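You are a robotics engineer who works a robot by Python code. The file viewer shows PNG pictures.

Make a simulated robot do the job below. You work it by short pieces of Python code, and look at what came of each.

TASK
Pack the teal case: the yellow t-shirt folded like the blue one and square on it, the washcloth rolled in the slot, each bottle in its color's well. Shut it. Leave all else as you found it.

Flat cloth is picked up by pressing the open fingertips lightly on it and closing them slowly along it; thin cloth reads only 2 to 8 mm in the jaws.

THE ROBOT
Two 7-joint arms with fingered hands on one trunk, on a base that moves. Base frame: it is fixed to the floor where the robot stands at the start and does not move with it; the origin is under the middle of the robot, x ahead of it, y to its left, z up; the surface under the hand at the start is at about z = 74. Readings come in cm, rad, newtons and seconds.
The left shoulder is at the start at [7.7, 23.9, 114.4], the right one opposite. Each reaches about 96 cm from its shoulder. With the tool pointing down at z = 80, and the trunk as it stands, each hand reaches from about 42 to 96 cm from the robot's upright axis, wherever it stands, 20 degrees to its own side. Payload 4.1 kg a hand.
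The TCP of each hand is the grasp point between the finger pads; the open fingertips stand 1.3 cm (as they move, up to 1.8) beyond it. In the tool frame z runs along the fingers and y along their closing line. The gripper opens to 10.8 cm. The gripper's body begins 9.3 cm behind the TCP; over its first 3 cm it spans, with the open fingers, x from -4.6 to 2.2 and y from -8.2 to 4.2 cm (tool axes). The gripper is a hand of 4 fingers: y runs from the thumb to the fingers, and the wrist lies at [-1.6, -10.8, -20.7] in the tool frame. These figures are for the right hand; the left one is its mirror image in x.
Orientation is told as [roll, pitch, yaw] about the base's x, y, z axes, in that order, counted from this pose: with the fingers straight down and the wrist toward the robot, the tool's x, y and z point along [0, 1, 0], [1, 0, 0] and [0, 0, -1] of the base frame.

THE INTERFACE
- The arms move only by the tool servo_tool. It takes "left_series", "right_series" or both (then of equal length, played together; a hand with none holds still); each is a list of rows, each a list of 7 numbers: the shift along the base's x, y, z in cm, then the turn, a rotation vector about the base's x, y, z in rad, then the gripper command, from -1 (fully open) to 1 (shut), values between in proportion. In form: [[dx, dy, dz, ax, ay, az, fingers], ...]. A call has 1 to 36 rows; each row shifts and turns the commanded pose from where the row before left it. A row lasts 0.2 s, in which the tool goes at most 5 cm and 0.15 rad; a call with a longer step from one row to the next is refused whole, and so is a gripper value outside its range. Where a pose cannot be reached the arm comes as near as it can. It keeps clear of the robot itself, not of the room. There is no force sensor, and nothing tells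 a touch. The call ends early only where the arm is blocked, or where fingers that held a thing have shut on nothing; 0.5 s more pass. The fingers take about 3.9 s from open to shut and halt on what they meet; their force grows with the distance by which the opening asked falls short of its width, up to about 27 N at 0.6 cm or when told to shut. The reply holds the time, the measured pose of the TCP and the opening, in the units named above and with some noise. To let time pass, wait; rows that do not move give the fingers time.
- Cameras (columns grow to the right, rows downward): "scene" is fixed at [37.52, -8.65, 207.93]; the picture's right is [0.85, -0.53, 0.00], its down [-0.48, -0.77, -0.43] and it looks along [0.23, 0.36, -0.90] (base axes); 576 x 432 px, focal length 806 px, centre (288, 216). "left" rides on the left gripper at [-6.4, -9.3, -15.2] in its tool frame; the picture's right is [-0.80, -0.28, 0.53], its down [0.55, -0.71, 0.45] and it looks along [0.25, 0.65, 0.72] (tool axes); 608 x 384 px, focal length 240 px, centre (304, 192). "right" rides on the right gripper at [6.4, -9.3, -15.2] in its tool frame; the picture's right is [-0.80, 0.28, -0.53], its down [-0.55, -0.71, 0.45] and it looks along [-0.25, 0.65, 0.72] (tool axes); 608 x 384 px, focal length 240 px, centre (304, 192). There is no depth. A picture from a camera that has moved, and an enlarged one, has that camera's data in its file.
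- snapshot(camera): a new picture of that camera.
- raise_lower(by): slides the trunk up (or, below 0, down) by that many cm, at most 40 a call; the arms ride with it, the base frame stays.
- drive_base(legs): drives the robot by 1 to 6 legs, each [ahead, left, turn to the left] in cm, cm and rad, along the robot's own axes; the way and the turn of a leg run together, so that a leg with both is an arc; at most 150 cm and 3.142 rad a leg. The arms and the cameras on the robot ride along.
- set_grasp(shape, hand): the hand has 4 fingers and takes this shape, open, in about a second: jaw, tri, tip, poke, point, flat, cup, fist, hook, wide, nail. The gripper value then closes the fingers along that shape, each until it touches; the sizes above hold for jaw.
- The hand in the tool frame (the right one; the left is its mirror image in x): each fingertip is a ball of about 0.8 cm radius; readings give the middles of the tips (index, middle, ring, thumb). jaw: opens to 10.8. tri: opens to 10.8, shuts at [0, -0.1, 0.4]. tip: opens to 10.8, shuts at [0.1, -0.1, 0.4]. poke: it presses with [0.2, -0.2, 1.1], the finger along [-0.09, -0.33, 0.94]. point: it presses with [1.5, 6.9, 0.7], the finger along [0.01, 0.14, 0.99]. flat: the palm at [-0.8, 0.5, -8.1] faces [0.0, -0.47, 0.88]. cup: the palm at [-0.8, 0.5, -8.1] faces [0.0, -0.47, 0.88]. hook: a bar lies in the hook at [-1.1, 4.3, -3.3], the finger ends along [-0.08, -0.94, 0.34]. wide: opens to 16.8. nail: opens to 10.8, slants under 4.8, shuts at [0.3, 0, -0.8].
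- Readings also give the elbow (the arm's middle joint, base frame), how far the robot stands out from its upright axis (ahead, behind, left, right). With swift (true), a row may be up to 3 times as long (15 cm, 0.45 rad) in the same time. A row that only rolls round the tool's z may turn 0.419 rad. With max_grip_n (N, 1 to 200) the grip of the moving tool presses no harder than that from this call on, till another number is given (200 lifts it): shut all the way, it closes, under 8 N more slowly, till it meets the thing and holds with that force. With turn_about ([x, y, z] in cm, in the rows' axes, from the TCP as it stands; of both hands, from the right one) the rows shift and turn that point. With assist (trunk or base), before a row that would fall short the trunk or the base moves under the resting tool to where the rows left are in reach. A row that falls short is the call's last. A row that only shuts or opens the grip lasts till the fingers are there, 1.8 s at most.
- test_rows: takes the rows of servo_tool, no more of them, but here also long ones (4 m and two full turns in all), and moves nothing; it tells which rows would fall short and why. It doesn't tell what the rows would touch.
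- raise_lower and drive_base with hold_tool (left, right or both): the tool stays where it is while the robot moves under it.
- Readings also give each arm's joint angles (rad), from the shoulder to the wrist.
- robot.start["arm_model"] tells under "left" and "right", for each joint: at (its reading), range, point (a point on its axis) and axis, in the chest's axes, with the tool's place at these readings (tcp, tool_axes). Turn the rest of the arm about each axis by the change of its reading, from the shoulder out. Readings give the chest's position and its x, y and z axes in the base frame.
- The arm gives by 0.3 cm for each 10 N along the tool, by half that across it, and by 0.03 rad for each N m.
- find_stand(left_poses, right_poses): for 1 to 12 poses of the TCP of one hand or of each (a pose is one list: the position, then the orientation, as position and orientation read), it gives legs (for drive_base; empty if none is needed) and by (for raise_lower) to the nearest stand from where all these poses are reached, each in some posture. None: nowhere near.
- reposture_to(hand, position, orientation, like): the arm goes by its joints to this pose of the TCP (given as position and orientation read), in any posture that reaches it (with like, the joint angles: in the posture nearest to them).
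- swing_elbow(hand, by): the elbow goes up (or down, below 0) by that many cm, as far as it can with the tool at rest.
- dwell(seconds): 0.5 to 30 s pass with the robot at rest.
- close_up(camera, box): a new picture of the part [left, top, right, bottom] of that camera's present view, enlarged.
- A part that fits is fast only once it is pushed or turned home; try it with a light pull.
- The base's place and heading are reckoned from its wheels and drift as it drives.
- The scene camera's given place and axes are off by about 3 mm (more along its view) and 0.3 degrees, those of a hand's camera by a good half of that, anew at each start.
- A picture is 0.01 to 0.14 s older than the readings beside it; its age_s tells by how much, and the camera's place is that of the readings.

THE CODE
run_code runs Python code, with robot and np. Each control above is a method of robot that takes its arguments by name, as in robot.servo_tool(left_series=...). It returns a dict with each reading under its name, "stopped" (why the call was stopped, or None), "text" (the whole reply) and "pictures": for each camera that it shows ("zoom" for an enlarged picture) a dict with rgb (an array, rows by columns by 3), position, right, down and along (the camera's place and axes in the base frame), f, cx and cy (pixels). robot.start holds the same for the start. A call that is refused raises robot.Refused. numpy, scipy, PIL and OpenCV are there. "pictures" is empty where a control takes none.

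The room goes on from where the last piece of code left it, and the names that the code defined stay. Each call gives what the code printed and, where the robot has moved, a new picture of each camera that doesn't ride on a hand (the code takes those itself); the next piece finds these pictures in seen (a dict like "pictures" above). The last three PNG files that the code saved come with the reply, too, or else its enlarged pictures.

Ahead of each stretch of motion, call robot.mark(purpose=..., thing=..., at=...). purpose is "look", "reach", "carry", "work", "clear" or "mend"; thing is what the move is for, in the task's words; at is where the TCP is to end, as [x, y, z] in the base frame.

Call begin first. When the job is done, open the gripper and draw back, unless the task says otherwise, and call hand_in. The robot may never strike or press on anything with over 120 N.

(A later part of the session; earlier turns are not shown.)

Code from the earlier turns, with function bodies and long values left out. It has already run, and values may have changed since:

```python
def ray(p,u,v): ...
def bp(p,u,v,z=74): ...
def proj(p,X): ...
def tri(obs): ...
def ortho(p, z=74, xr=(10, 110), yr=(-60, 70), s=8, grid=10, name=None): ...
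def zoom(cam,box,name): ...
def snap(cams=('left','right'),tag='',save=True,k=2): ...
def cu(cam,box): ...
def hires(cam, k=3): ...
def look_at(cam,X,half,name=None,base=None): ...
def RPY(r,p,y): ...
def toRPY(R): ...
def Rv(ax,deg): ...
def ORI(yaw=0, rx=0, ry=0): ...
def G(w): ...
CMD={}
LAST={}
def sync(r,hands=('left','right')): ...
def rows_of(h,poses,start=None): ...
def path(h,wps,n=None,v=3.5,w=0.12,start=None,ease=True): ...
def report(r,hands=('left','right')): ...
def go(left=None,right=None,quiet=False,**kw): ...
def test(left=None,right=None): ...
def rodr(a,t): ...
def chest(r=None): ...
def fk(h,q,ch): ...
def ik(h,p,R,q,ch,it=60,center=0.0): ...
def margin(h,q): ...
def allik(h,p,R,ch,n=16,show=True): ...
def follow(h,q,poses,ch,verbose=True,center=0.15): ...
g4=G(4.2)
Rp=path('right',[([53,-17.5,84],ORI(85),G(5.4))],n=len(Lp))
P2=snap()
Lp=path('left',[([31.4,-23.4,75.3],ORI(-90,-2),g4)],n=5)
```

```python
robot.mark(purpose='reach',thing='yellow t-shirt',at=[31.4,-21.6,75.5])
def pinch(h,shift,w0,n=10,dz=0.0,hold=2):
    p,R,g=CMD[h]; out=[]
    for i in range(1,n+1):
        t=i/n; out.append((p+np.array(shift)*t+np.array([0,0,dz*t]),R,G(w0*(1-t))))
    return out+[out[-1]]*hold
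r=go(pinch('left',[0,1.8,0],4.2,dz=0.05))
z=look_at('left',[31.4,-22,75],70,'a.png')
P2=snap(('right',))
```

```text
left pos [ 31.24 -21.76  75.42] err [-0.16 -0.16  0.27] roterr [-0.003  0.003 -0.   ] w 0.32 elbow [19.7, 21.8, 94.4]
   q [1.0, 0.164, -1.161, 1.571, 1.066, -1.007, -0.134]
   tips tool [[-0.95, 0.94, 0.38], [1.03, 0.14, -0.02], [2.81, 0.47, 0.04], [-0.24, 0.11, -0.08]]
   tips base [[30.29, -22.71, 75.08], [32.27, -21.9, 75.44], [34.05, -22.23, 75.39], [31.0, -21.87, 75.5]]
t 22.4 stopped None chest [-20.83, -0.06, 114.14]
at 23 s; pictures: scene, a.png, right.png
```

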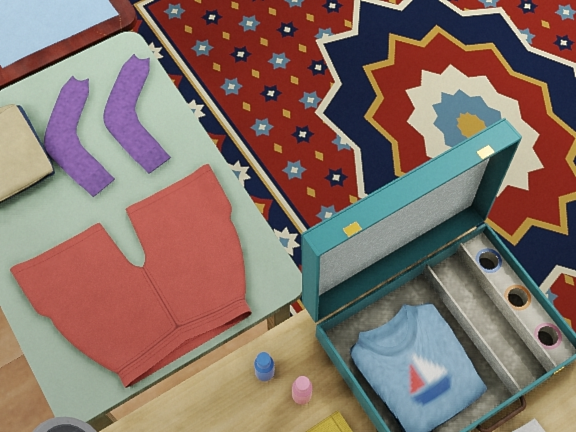

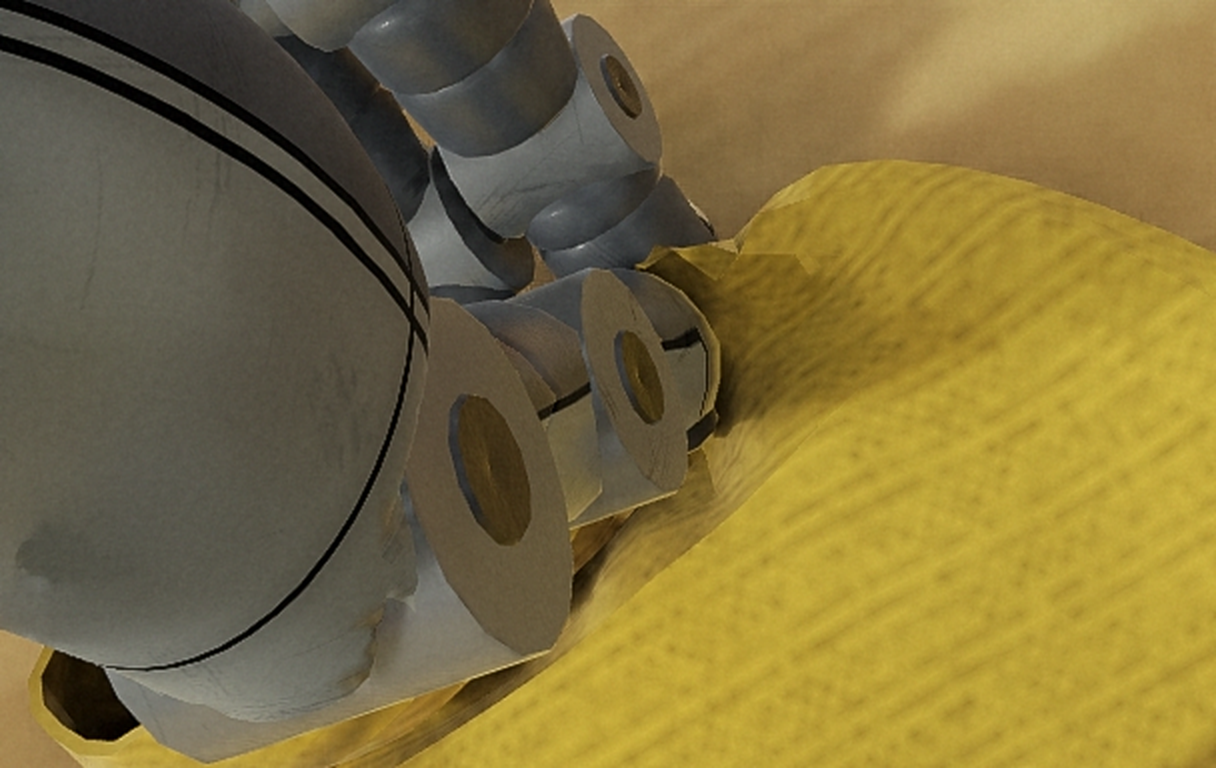

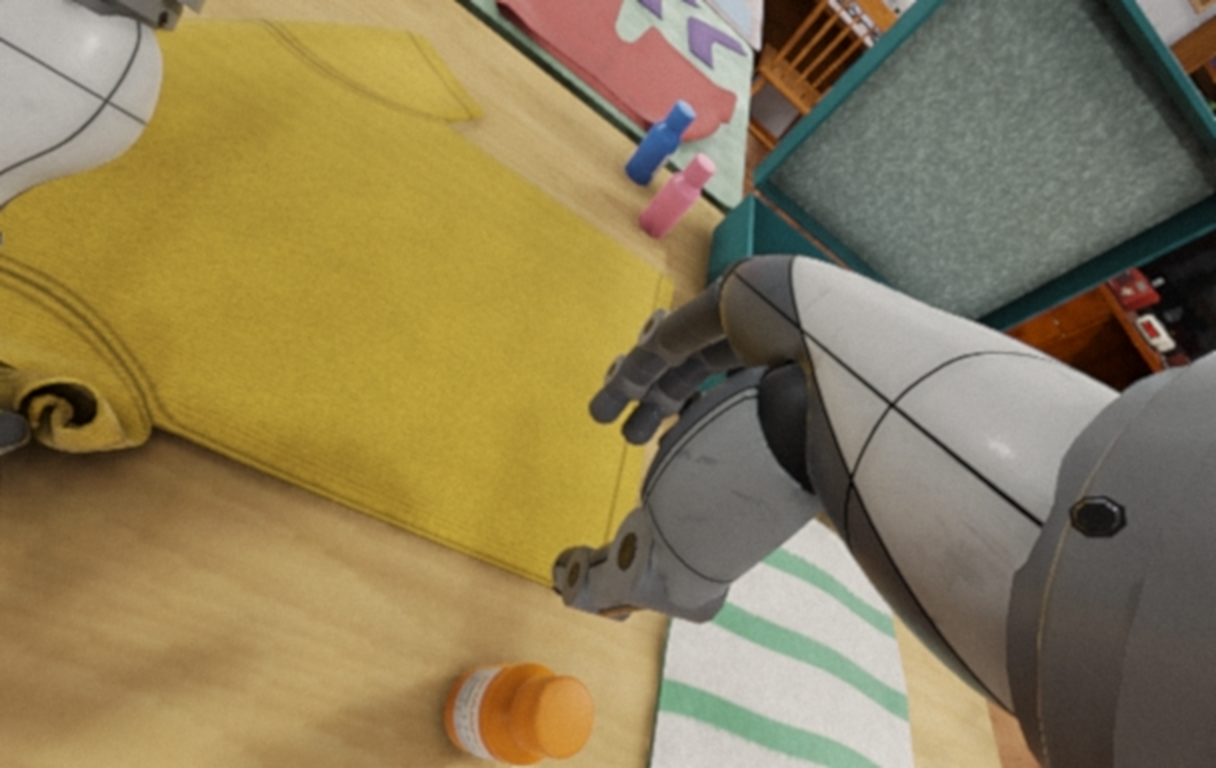

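```python
HR=hires('right',2)
ortho(HR,name='a.png',xr=(15,70),yr=(-35,30),s=16,grid=5,z=74.2)
z=look_at('right',[35,-20,75],70,'b.png')
snap(('left',))
```

```text
at 25 s; pictures: a.png, b.png, left.png
```

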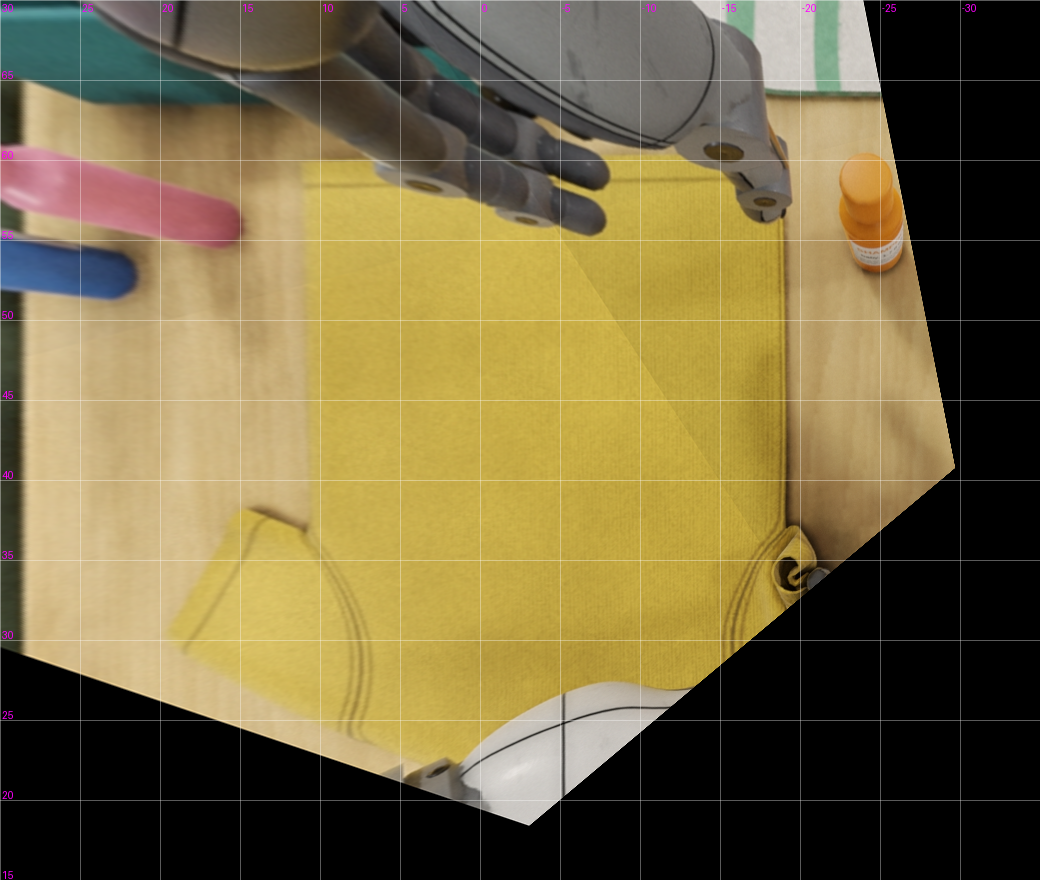

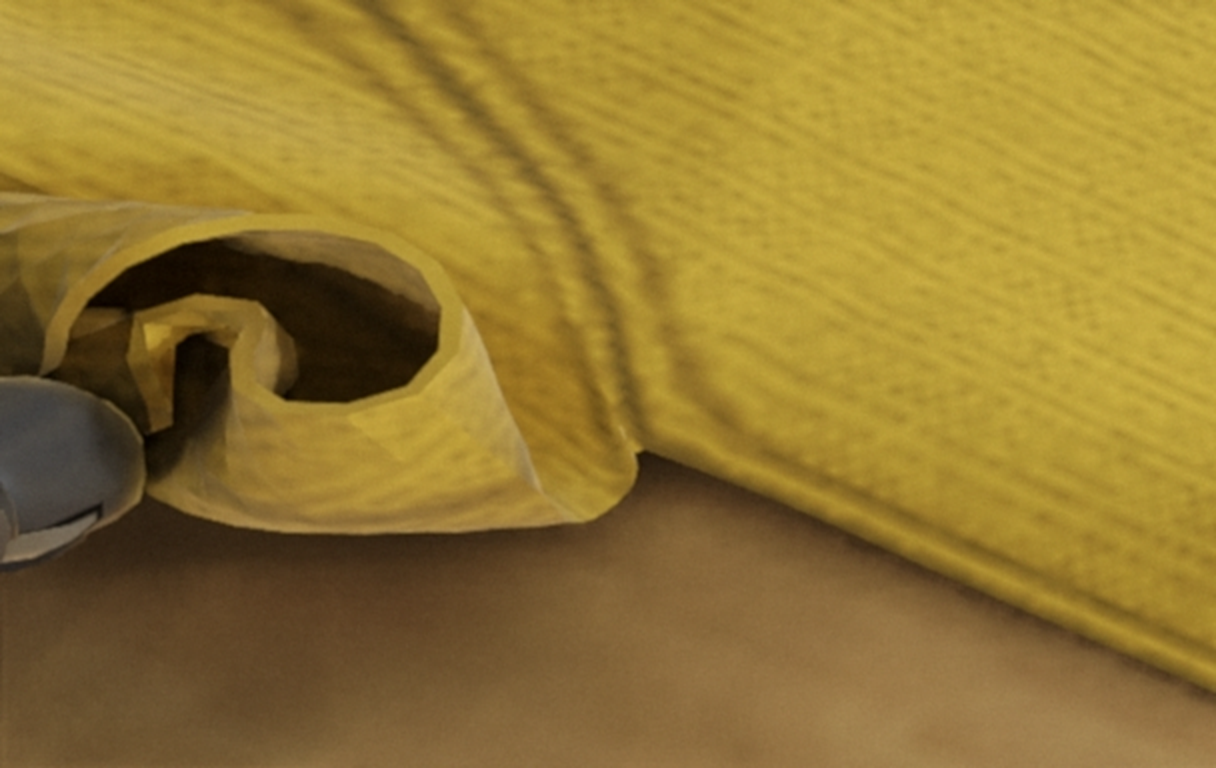

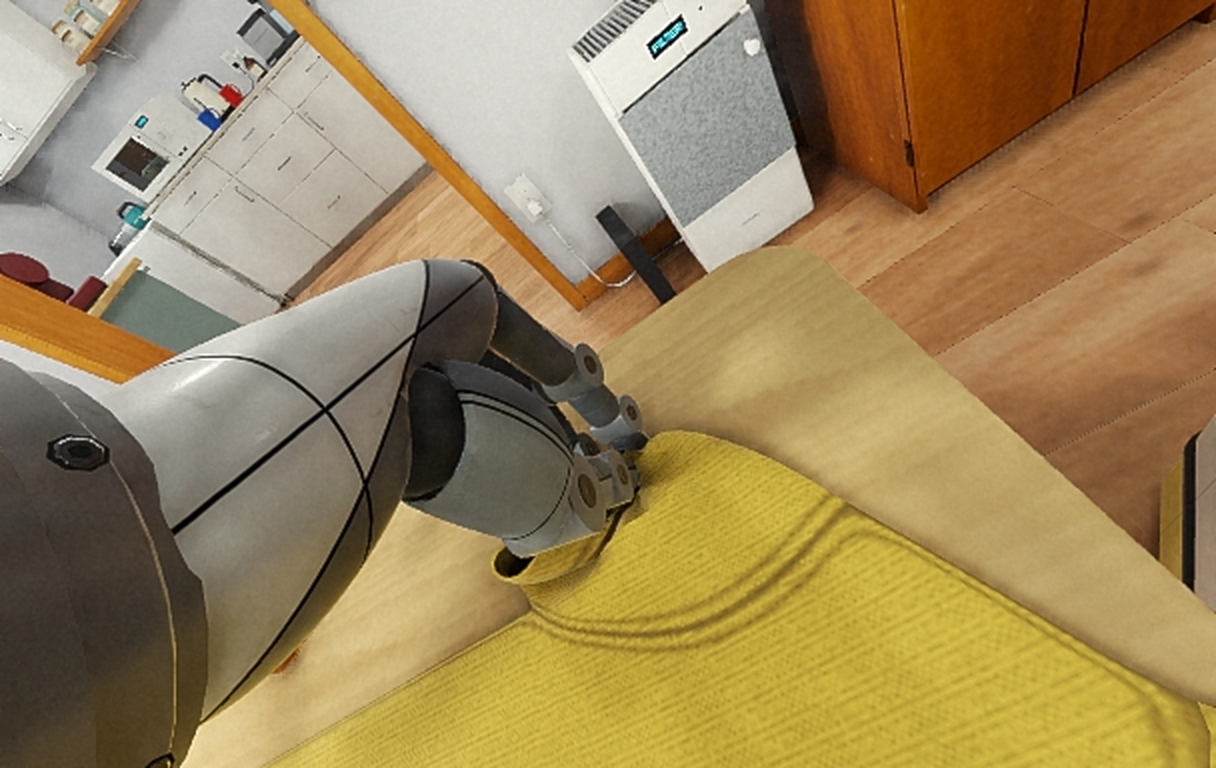

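```python
robot.mark(purpose='work',thing='yellow t-shirt',at=[30.8,-13,86.5])
Lp=path('left',[([31.1,-21,80],ORI(-90,-4),1),([30.8,-18,84.5],ORI(-90,-8),1),([30.8,-13,86.5],ORI(-90,-12),1)],v=1.6)
print(len(Lp))
r=go(Lp)
P2=snap()
```

```text
13
left pos [ 30.62 -13.05  86.61] err [-0.18 -0.05  0.11] roterr [0.001 0.    0.004] w 0.0 elbow [19.5, 32.8, 96.1]
   q [0.951, 0.445, -0.967, 1.969, 1.189, -1.045, -0.096]
   tips tool [[-1.12, 1.1, 0.6], [1.07, -0.34, 0.09], [2.8, -0.04, 0.0], [-0.32, 0.27, 0.0]]
   tips base [[29.5, -14.25, 86.25], [31.69, -12.73, 86.45], [33.42, -13.0, 86.6], [30.3, -13.32, 86.67]]
t 28.1 stopped None chest [-20.8, -0.0, 114.14]
at 28 s; pictures: scene, left.png, right.png
```

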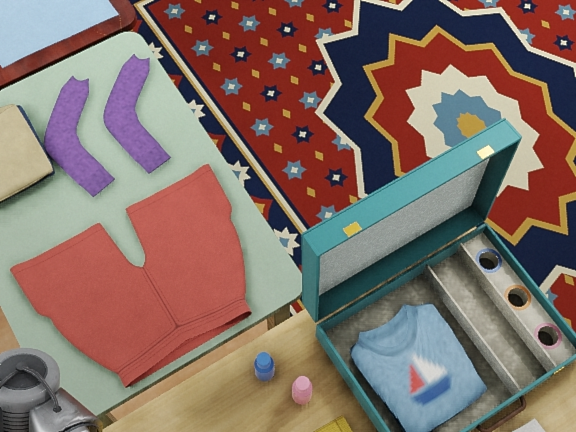

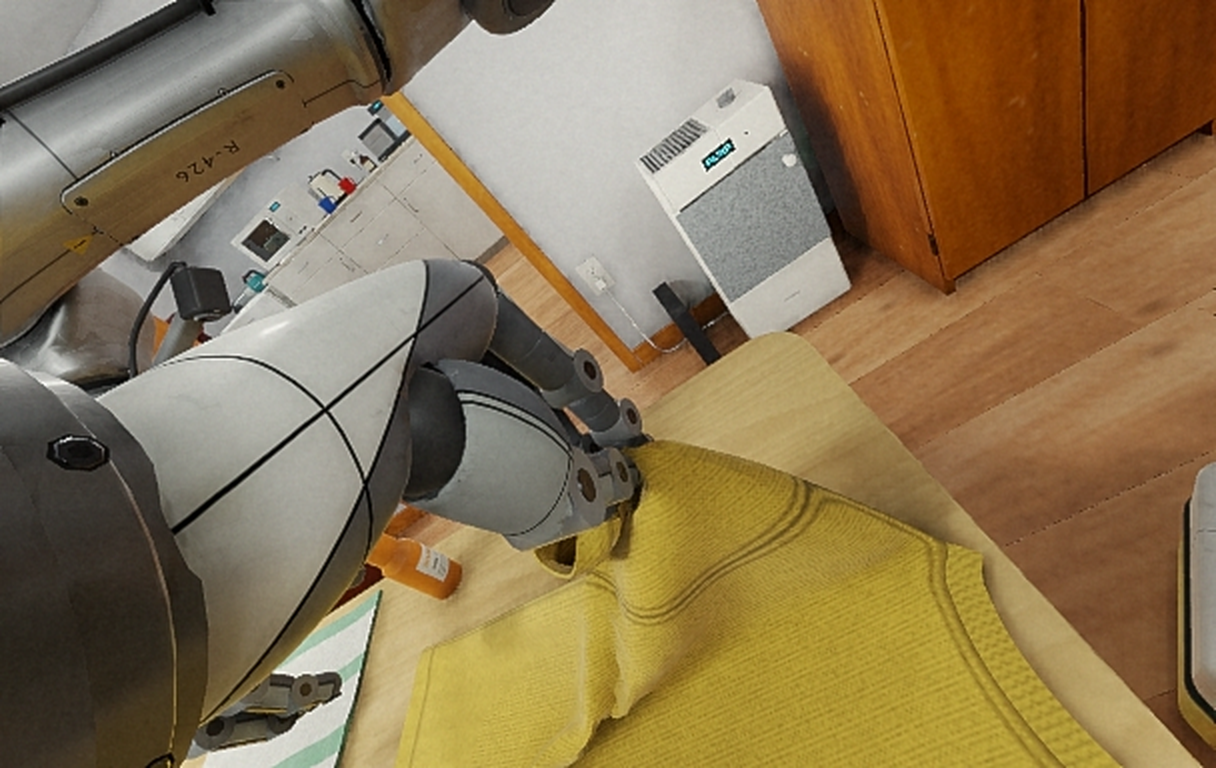

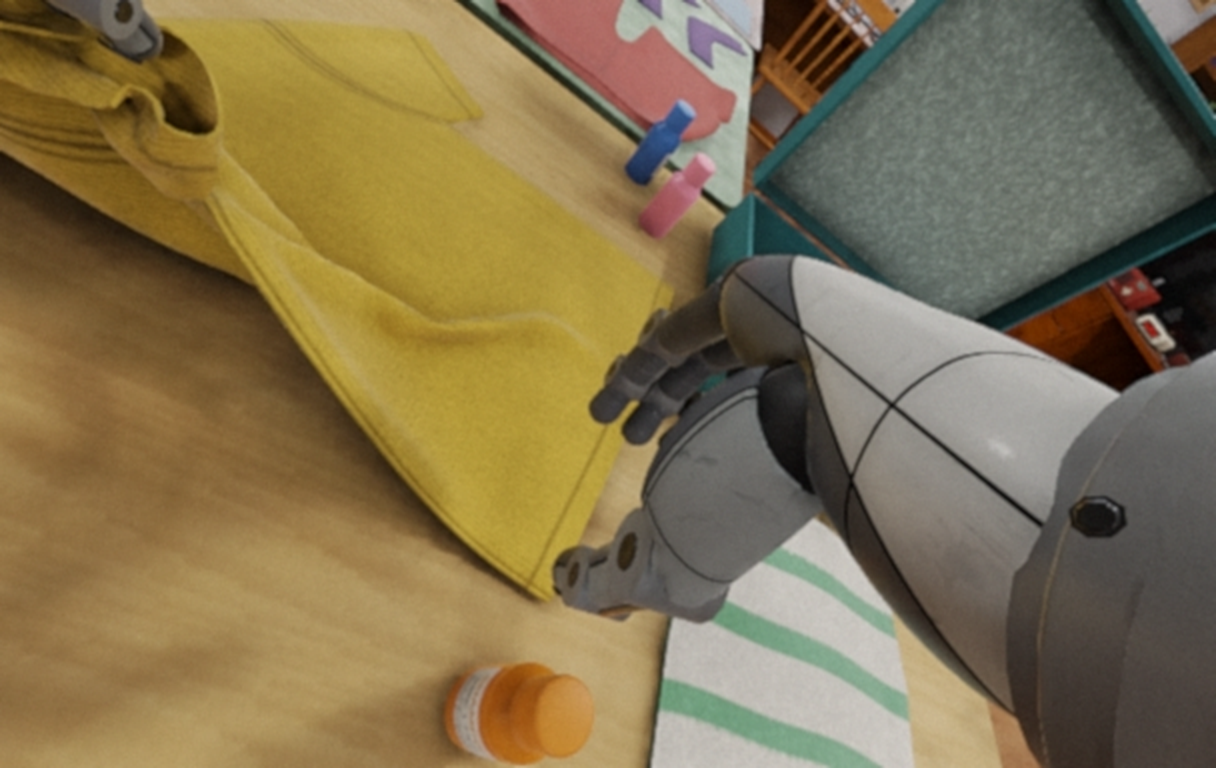

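```python
def tri_curve(pa,A,pb,B):
    """for each pixel in A find the closest ray along polyline B"""
    B=np.array(B,float); t=np.linspace(0,len(B)-1,400); Bd=np.c_[np.interp(t,range(len(B)),B[:,0]),np.interp(t,range(len(B)),B[:,1])]
    out=[]
    for a in A:
        best=None
        for b in Bd:
            X,e=tri([(pa,*a),(pb,*b)]); s=np.abs(np.array(e)).sum()
            if best is None or s<best[0]: best=(s,X)
        out.append(best[1]); print(a,np.round(best[1],1),round(best[0],1))
    return np.array(out)
A=np.array([(208,200),(255,283),(310,355),(375,440),(440,515),(500,570),(545,600)])/2
B=np.array([(600,572),(560,585),(510,607),(470,628),(425,648)])/2
E=tri_curve(P2['right'],A,P2['left'],B)
z=look_at('left',[47,-17,77],110,'a.png')
z=look_at('right',[47,-17,77],130,'b.png')
ortho(P2['right'],name='c.png',xr=(15,70),yr=(-35,30),s=16,grid=5,z=74.2)
```

```text
[104. 100.] [ 35.8 -13.4  81.9] 0.0
[127.5 141.5] [ 38.3 -14.7  80.5] 0.2
[155.  177.5] [ 41.1 -15.8  79.3] 0.0
[187.5 220. ] [ 44.9 -17.2  77.7] 0.1
[220.  257.5] [ 49.  -18.4  76.1] 0.2
[250. 285.] [ 53.  -19.4  75.2] 0.0
[272.5 300. ] [ 55.8 -19.9  74.9] 0.8
at 28 s; pictures: a.png, b.png, c.png
```

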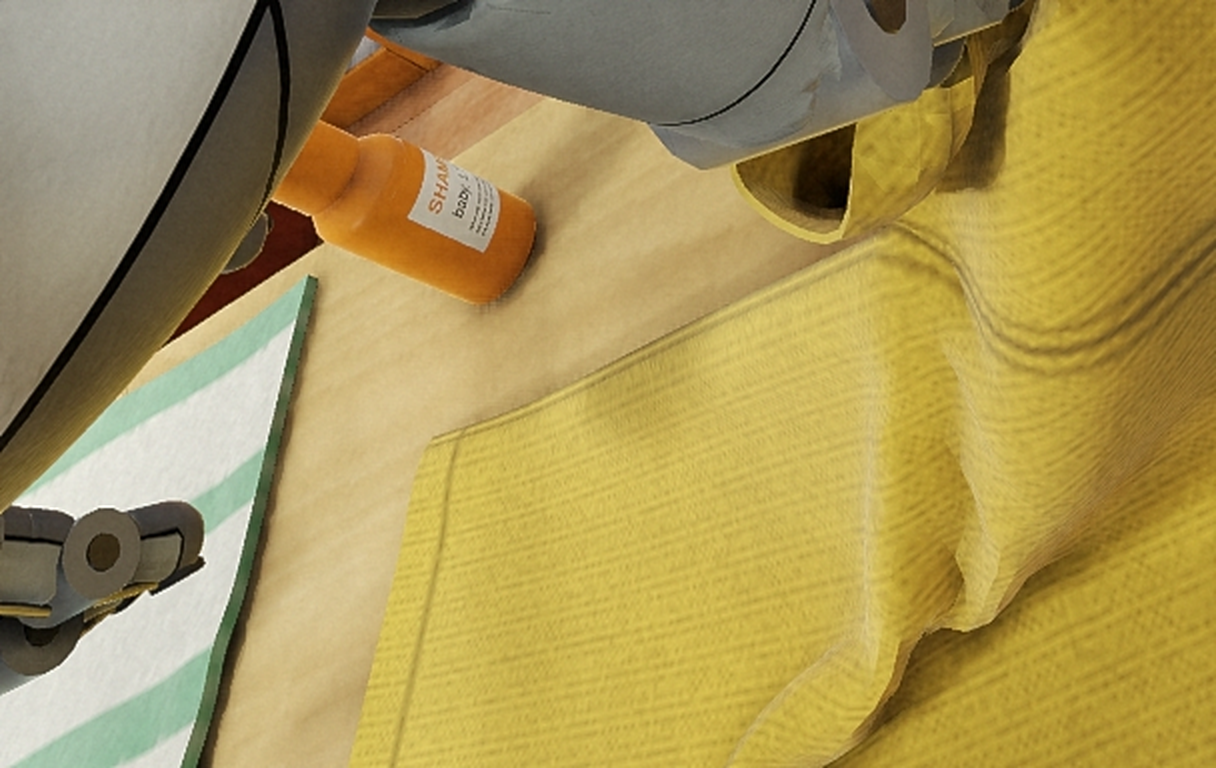

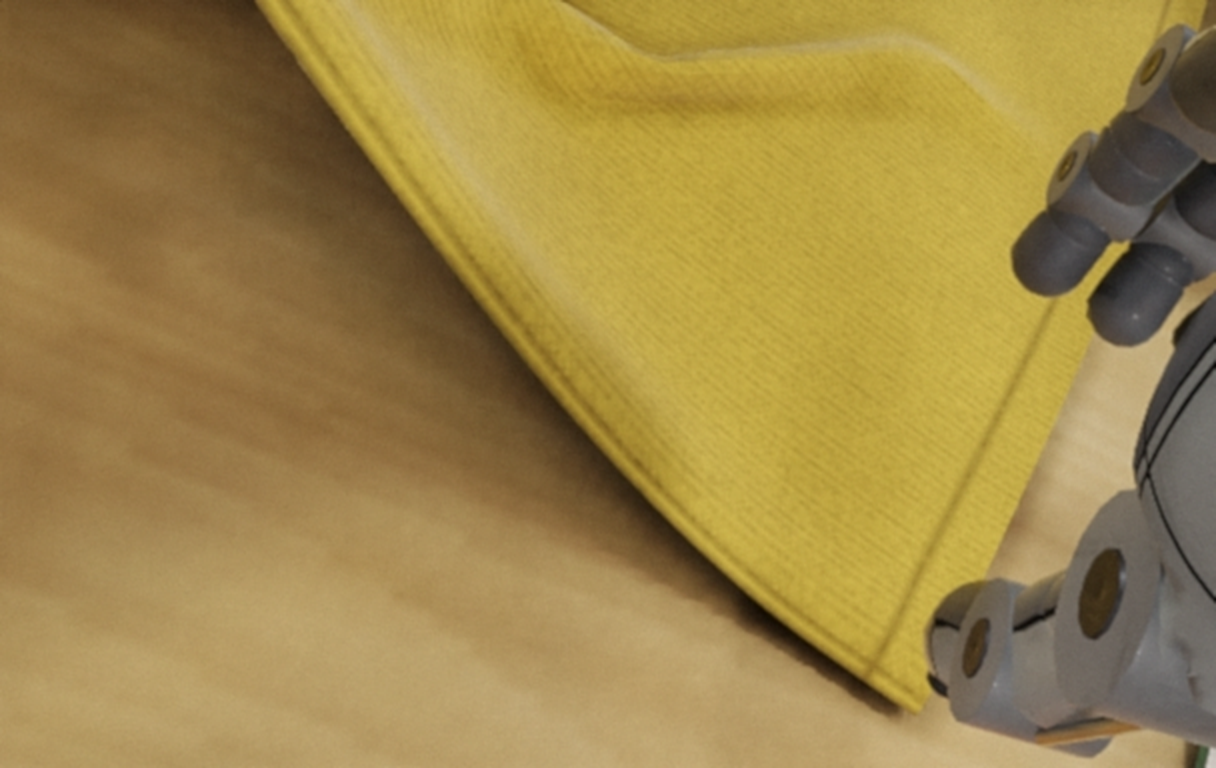

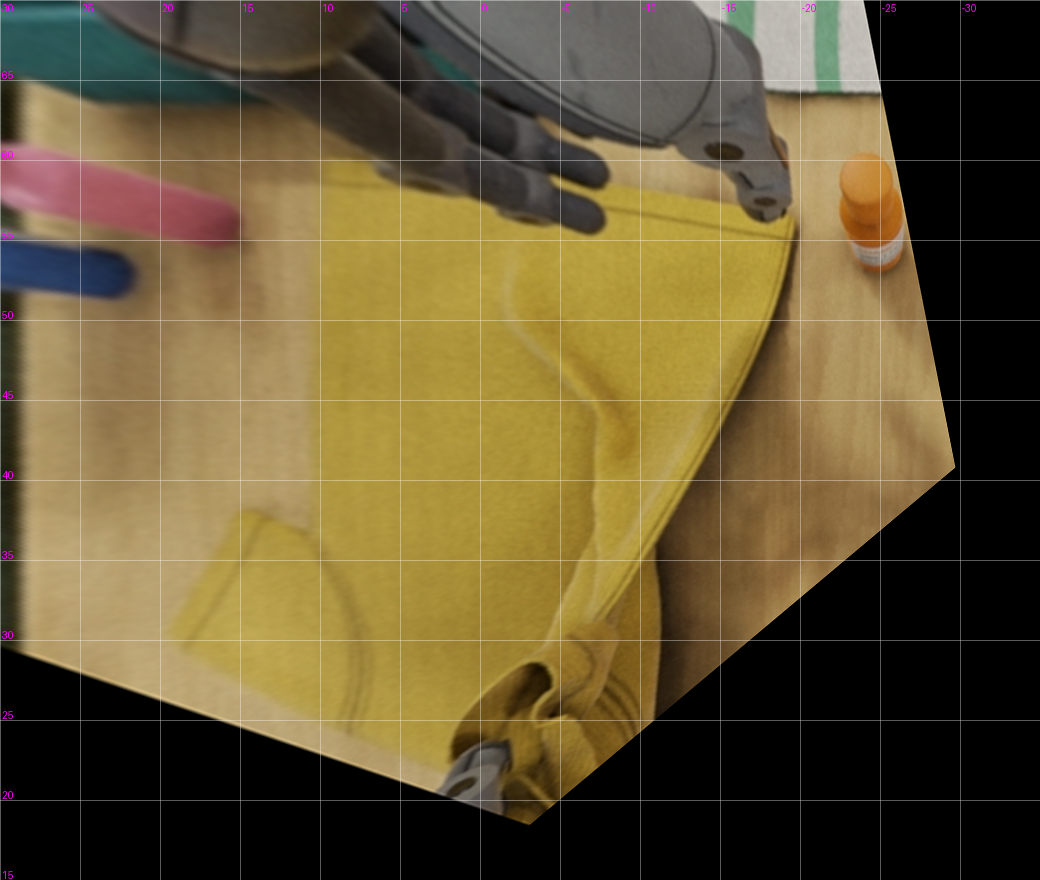

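```python
TH=np.array([-0.32,-3.5,0.33])
def by(pt,off,R,g): return (np.array(pt,float)-R@np.array(off),R,g)
g5=G(5.4)
Rt=ORI(82,30)
Rp=path('right',[by([47.5,-21,80.5],TH,ORI(83,15),g5),by([47,-20.6,75.6],TH,Rt,g5),by([47.1,-19.3,75.15],TH,Rt,g5),by([47.5,-15.9,75.15],TH,Rt,g5)],v=1.8,w=0.09)
print(len(Rp)); t=test(right=Rp)
o=follow('right',np.array(LAST['r']['right_joint angles']),Rp[::4]+Rp[-1:],chest())
```

```text
12
every row is in reach
right fingertips at the last pose, as now bent (base frame): [[47.4, -9.7, 78.6], [49.2, -9.9, 78.5], [50.9, -10.3, 78.8], [47.5, -15.9, 75.2]]
[ 51.8 -17.5  83.8] [ 1.05  0.71 -0.78  1.25  1.7  -1.28 -0.92] m 0.72 e 0.0 0.00 elb [ 20. -41. 104.] wr [ 52. -29. 104.]
[ 47.5 -17.7  81.4] [ 0.83  0.76 -0.61  1.39  1.82 -1.2  -0.98] m 0.80 e 0.0 0.00 elb [ 15. -45.  98.] wr [ 48. -34.  98.]
[ 47.3 -16.3  77.2] [ 0.72  0.62 -0.42  1.21  1.9  -1.25 -1.2 ] m 0.75 e 0.0 0.00 elb [ 14. -42.  93.] wr [ 47. -36.  90.]
[ 47.7 -13.   77.2] [ 0.72  0.55 -0.4   1.23  1.82 -1.24 -1.15] m 0.76 e 0.0 0.00 elb [ 14. -40.  92.] wr [ 48. -33.  90.]
at 28 s; pictures: scene
```

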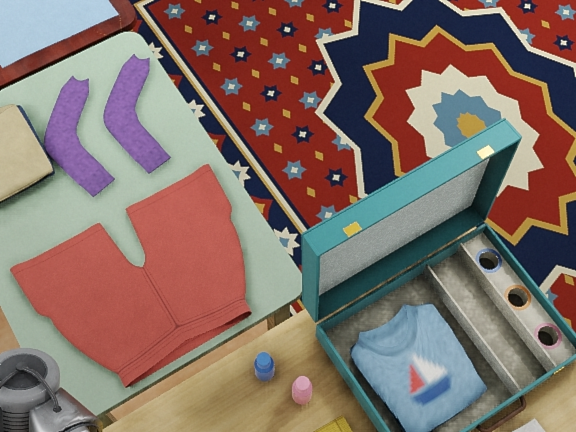

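```python
robot.mark(purpose='reach',thing='yellow t-shirt',at=[47.7,-13,77.2])
Rp=path('right',[by([47.5,-21,80.5],TH,ORI(83,15),g5),by([47,-20.6,75.8],TH,Rt,g5),by([47.1,-19.3,75.2],TH,Rt,g5),by([47.5,-15.9,75.2],TH,Rt,g5)],v=1.4,w=0.08)
r=go(right=Rp)
P2=snap()
```

```text
right pos [ 47.66 -12.98  77.25] err [-0.01  0.04  0.01] roterr [-0.001  0.     0.004] w 5.36 elbow [14.5, -41.5, 94.4]
   q [0.759, 0.635, -0.548, 1.243, 1.962, -1.148, -1.18]
   tips tool [[0.79, 3.39, 0.49], [-0.92, 3.52, 0.35], [-2.7, 3.54, -0.01], [-0.32, -3.5, 0.33]]
   tips base [[47.34, -9.73, 78.56], [49.05, -9.89, 78.62], [50.82, -10.26, 78.82], [47.5, -15.86, 75.21]]
t 31.8 stopped None chest [-20.83, -0.03, 114.21]
at 32 s; pictures: scene, left.png, right.png
```

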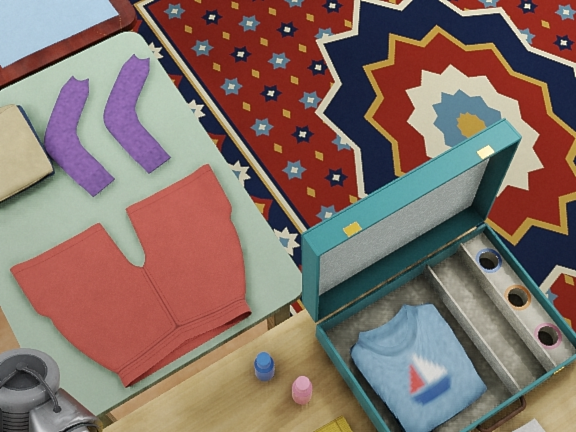

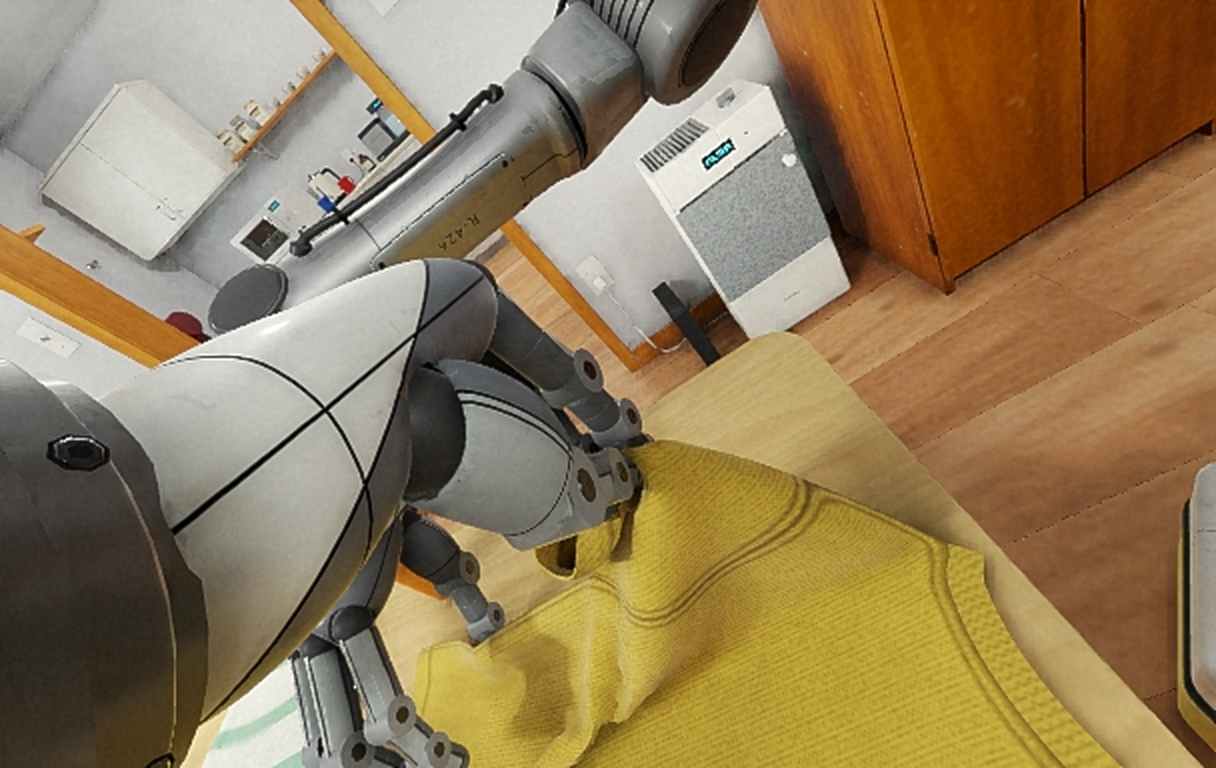

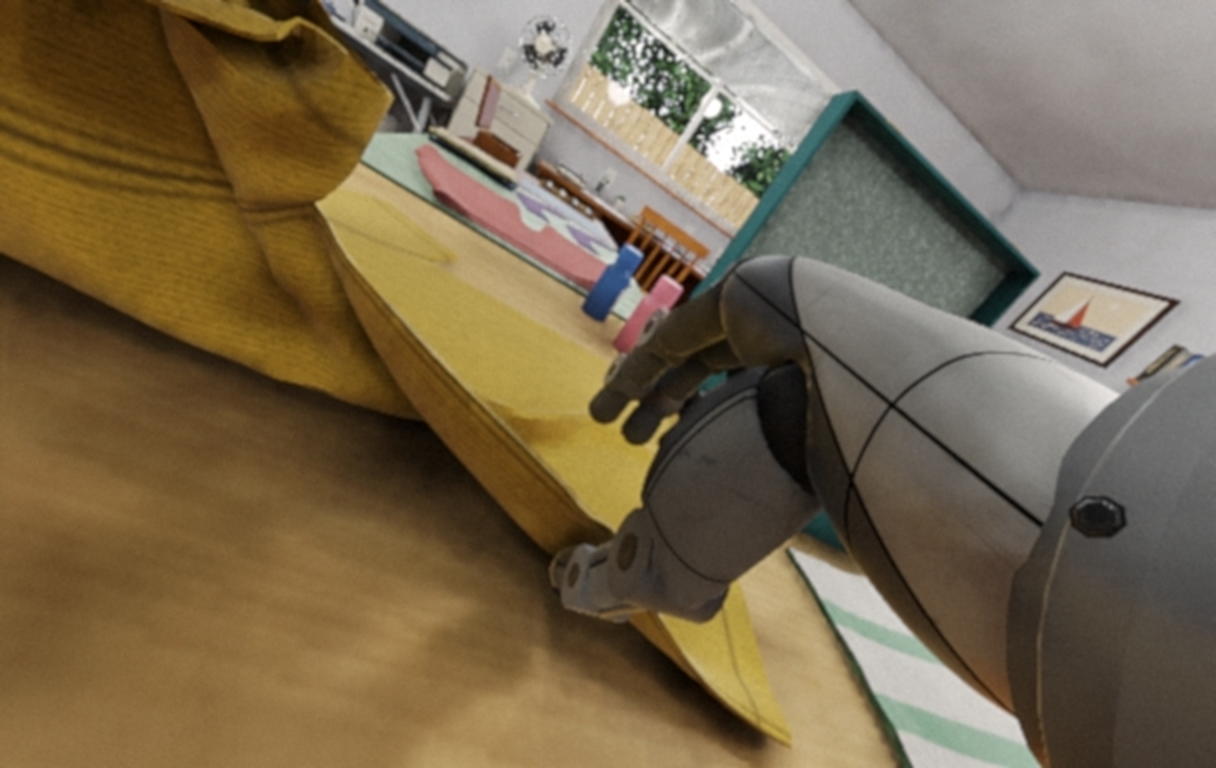

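```python
robot.mark(purpose='reach',thing='yellow t-shirt',at=[50.5,-14.2,76.6])
def thumb_off(w): return np.array([-0.32*w/5.4+0.1*(1-w/5.4),-(w/2+0.8),0.3])
wp=[by([48.6,-15.6,75.7],thumb_off(3.6),ORI(83,22),G(3.6)),by([50.5,-15.6,76.1],thumb_off(1.6),ORI(85,14),G(1.6))]
Rp=path('right',wp,n=9)
r=go(right=Rp)
P2=snap(('right',))
z=look_at('left',[50,-15,77],110,'a.png')
```

```text
right pos [ 50.63 -14.11  76.77] err [ 0.01  0.01 -0.01] roterr [0.001 0.001 0.003] w 1.71 elbow [18.1, -39.3, 98.2]
   q [0.911, 0.62, -0.689, 1.168, 1.78, -1.196, -1.103]
   tips tool [[0.84, 1.39, 0.42], [-1.08, 1.74, 0.37], [-2.7, 1.5, 0.04], [-0.02, -1.31, 0.22]]
   tips base [[49.91, -12.6, 76.72], [51.85, -12.43, 76.81], [53.45, -12.87, 77.03], [50.54, -15.32, 76.24]]
t 34.3 stopped None chest [-20.82, -0.02, 114.21]
at 35 s; pictures: scene, right.png, a.png
```

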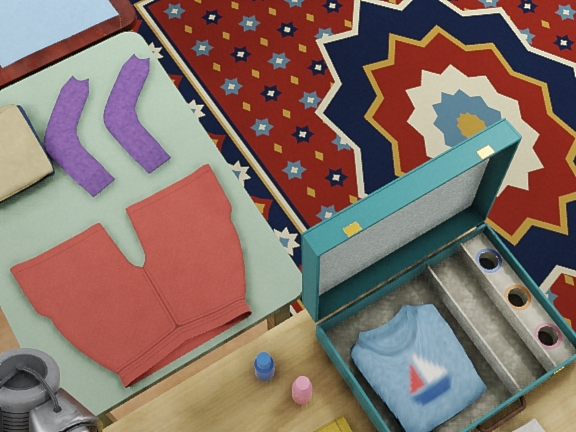

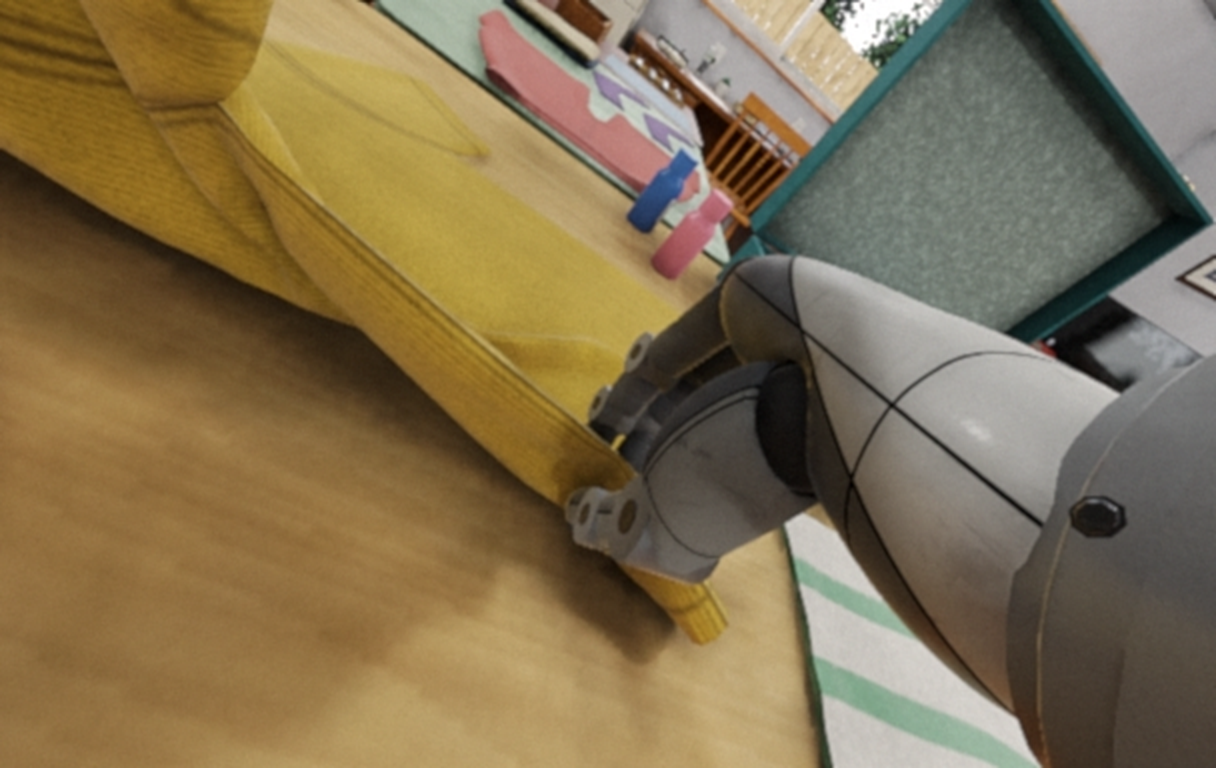

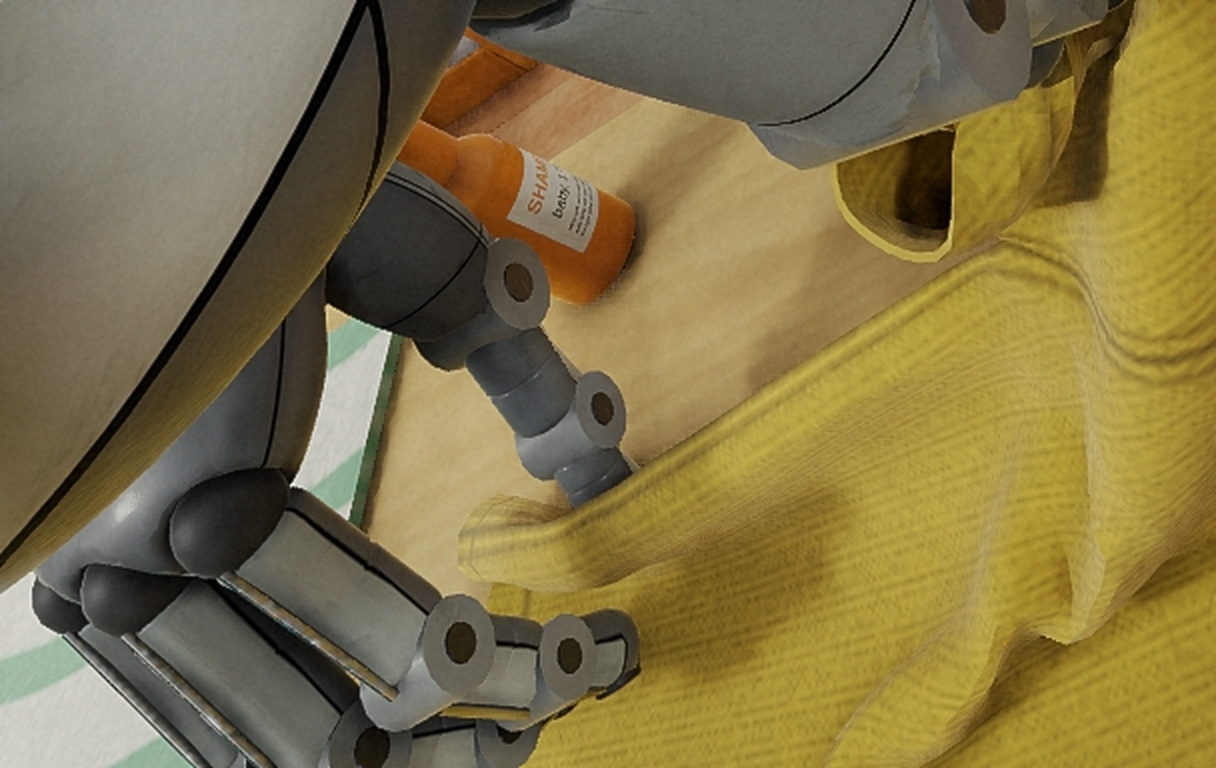

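```python
robot.mark(purpose='work',thing='yellow t-shirt',at=[52.7,-8,76.9])
r=go(right=pinch('right',[0,-0.5,-0.1],1.6,n=4,hold=1))
n=15
Rp=path('right',[([51.3,-13.3,78.6],ORI(86,0),1),([52.3,-10.6,78.8],ORI(88,-22),1),([52.7,-8.0,77.0],ORI(90,-40),1)],n=n)
Lp=path('left',[([30.7,-9.5,85.0],ORI(-90,-17),1),([30.7,-5.5,81.8],ORI(-90,-24),1),([30.7,-2.2,77.2],ORI(-90,-30),1)],n=n)
t=test(Lp,Rp)
if 'every row' in t['text']:
    r=go(Lp,Rp)
P2=snap()
```

```text
right pos [ 50.63 -14.59  76.65] err [ 0.01  0.03 -0.03] roterr [0.001 0.001 0.003] w 0.0 elbow [18.0, -39.5, 98.2]
   q [0.908, 0.623, -0.686, 1.162, 1.784, -1.201, -1.112]
   tips tool [[0.98, 0.69, 0.54], [-1.07, 0.45, 0.64], [-2.69, 0.05, 0.01], [0.03, -0.75, 0.52]]
   tips base [[49.71, -13.71, 76.31], [51.73, -14.09, 76.11], [53.31, -14.76, 76.59], [50.54, -15.19, 75.97]]
t 36.5 stopped None chest [-20.81, -0.02, 114.21]
every row is in reach
left fingertips at the last pose, as now bent (base frame): [[29.3, -3.6, 77.3], [31.5, -2.1, 77.1], [33.3, -2.3, 77.3], [30.2, -2.6, 77.4]]
right fingertips at the last pose, as now bent (base frame): [[51.9, -7.9, 76.3], [53.7, -8.0, 76.3], [55.4, -8.0, 77.0], [52.6, -8.9, 77.1]]
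left pos [30.55 -2.34 77.26] err [-0.15 -0.14  0.06] roterr [-0.001 -0.     0.004] w 0.0 elbow [8.9, 43.2, 89.8]
   q [0.588, 0.651, -0.826, 1.937, 1.576, -0.764, -0.747]
   tips tool [[-1.17, 0.99, 0.6], [1.07, -0.34, 0.09], [2.8, -0.04, 0.0], [-0.32, 0.27, 0.0]]
   tips base [[29.38, -3.5, 77.24], [31.62, -2.09, 77.01], [33.35, -2.29, 77.24], [30.23, -2.57, 77.4]]
right pos [52.71 -7.94 76.98] err [ 0.01  0.06 -0.02] roterr [0.002 0.002 0.003] w 0.0 elbow [24.7, -20.4, 105.6]
   q [1.307, 0.225, -1.23, 0.815, 1.302, -1.456, -0.747]
   tips tool [[0.93, 0.66, 0.6], [-1.35, -0.03, 0.36], [-2.66, -0.1, -0.07], [0.21, -0.38, 0.32]]
   tips base [[51.78, -7.82, 76.1], [54.06, -8.19, 76.72], [55.37, -7.96, 77.09], [52.5, -8.44, 76.98]]
t 41.0 stopped None chest [-20.82, 0.16, 114.25]
at 41 s; pictures: scene, left.png, right.png
```

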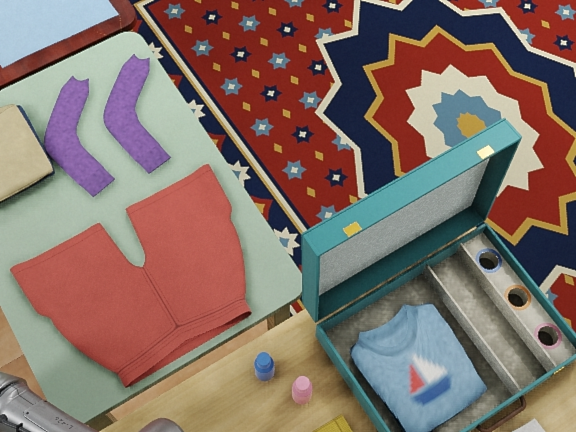

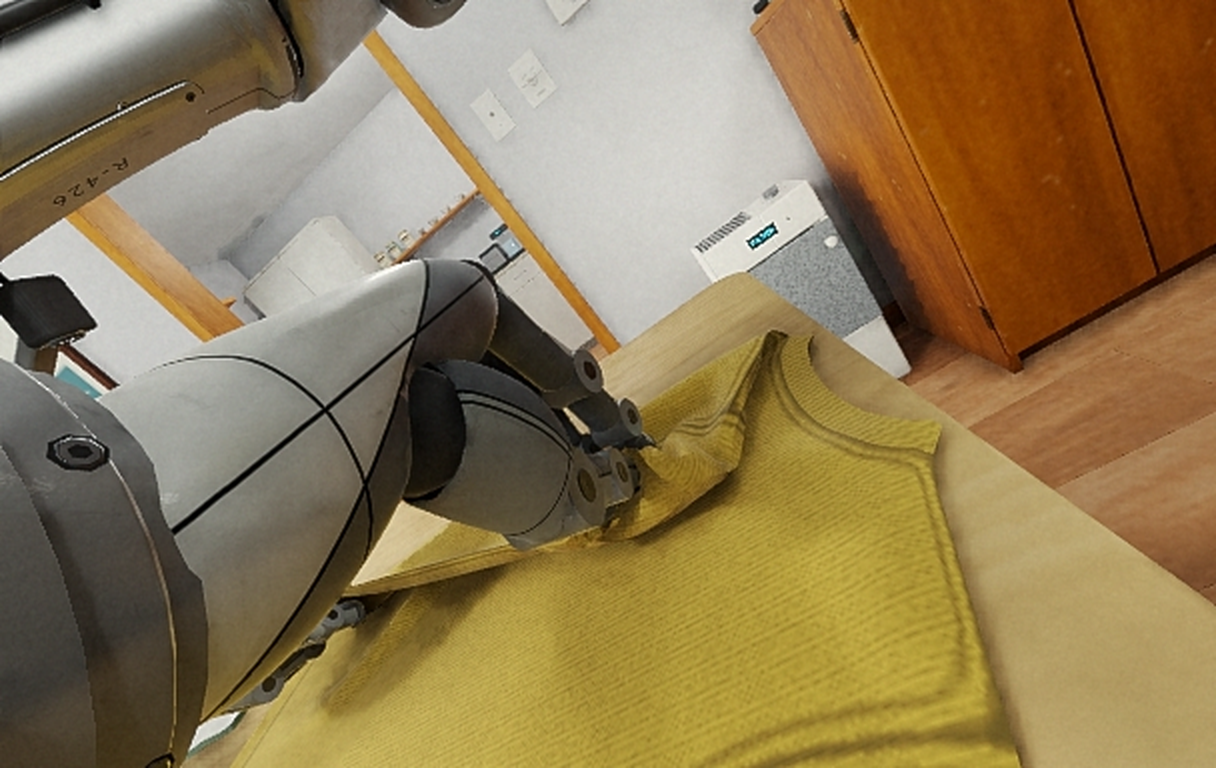

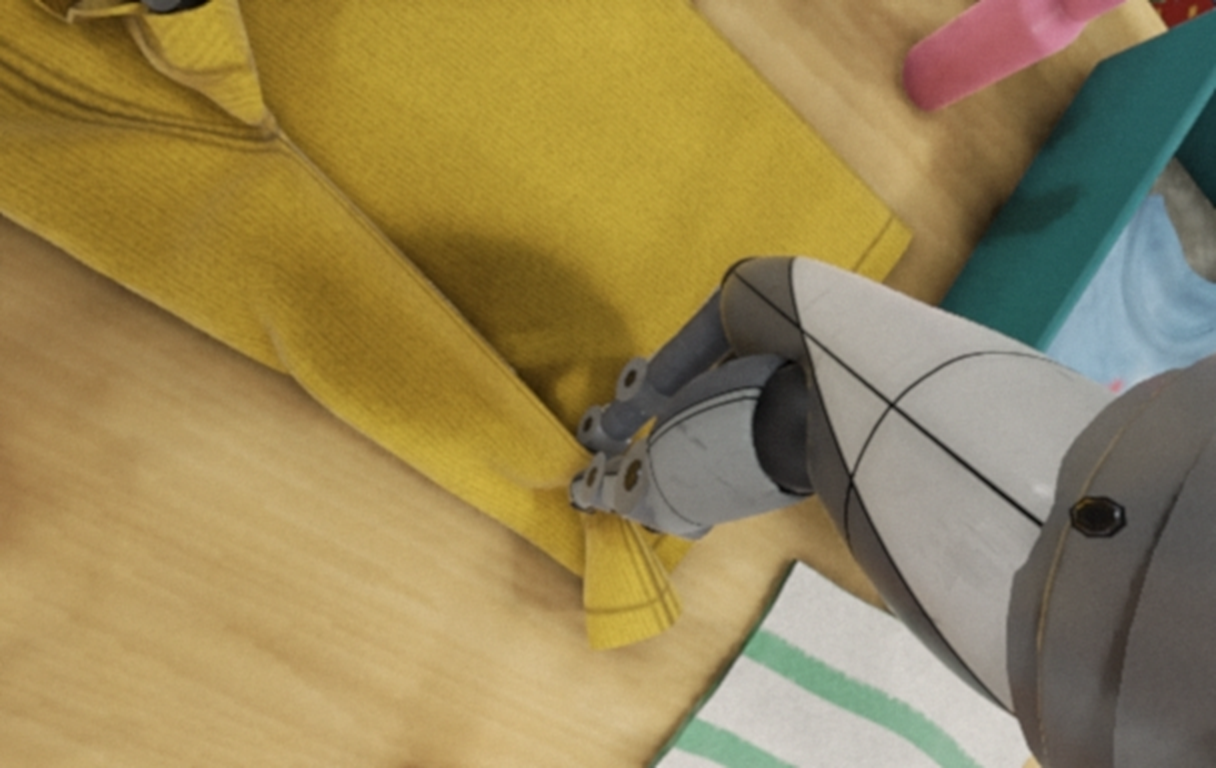

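```python
HR=hires('right',2)
ortho(HR,name='a.png',xr=(15,70),yr=(-35,30),s=16,grid=5,z=74.8)
z=look_at('right',[55,-11,76],75,'b.png')
z=look_at('left',[50,-6,76],90,'c.png')
```

```text
at 41 s; pictures: a.png, b.png, c.png
```

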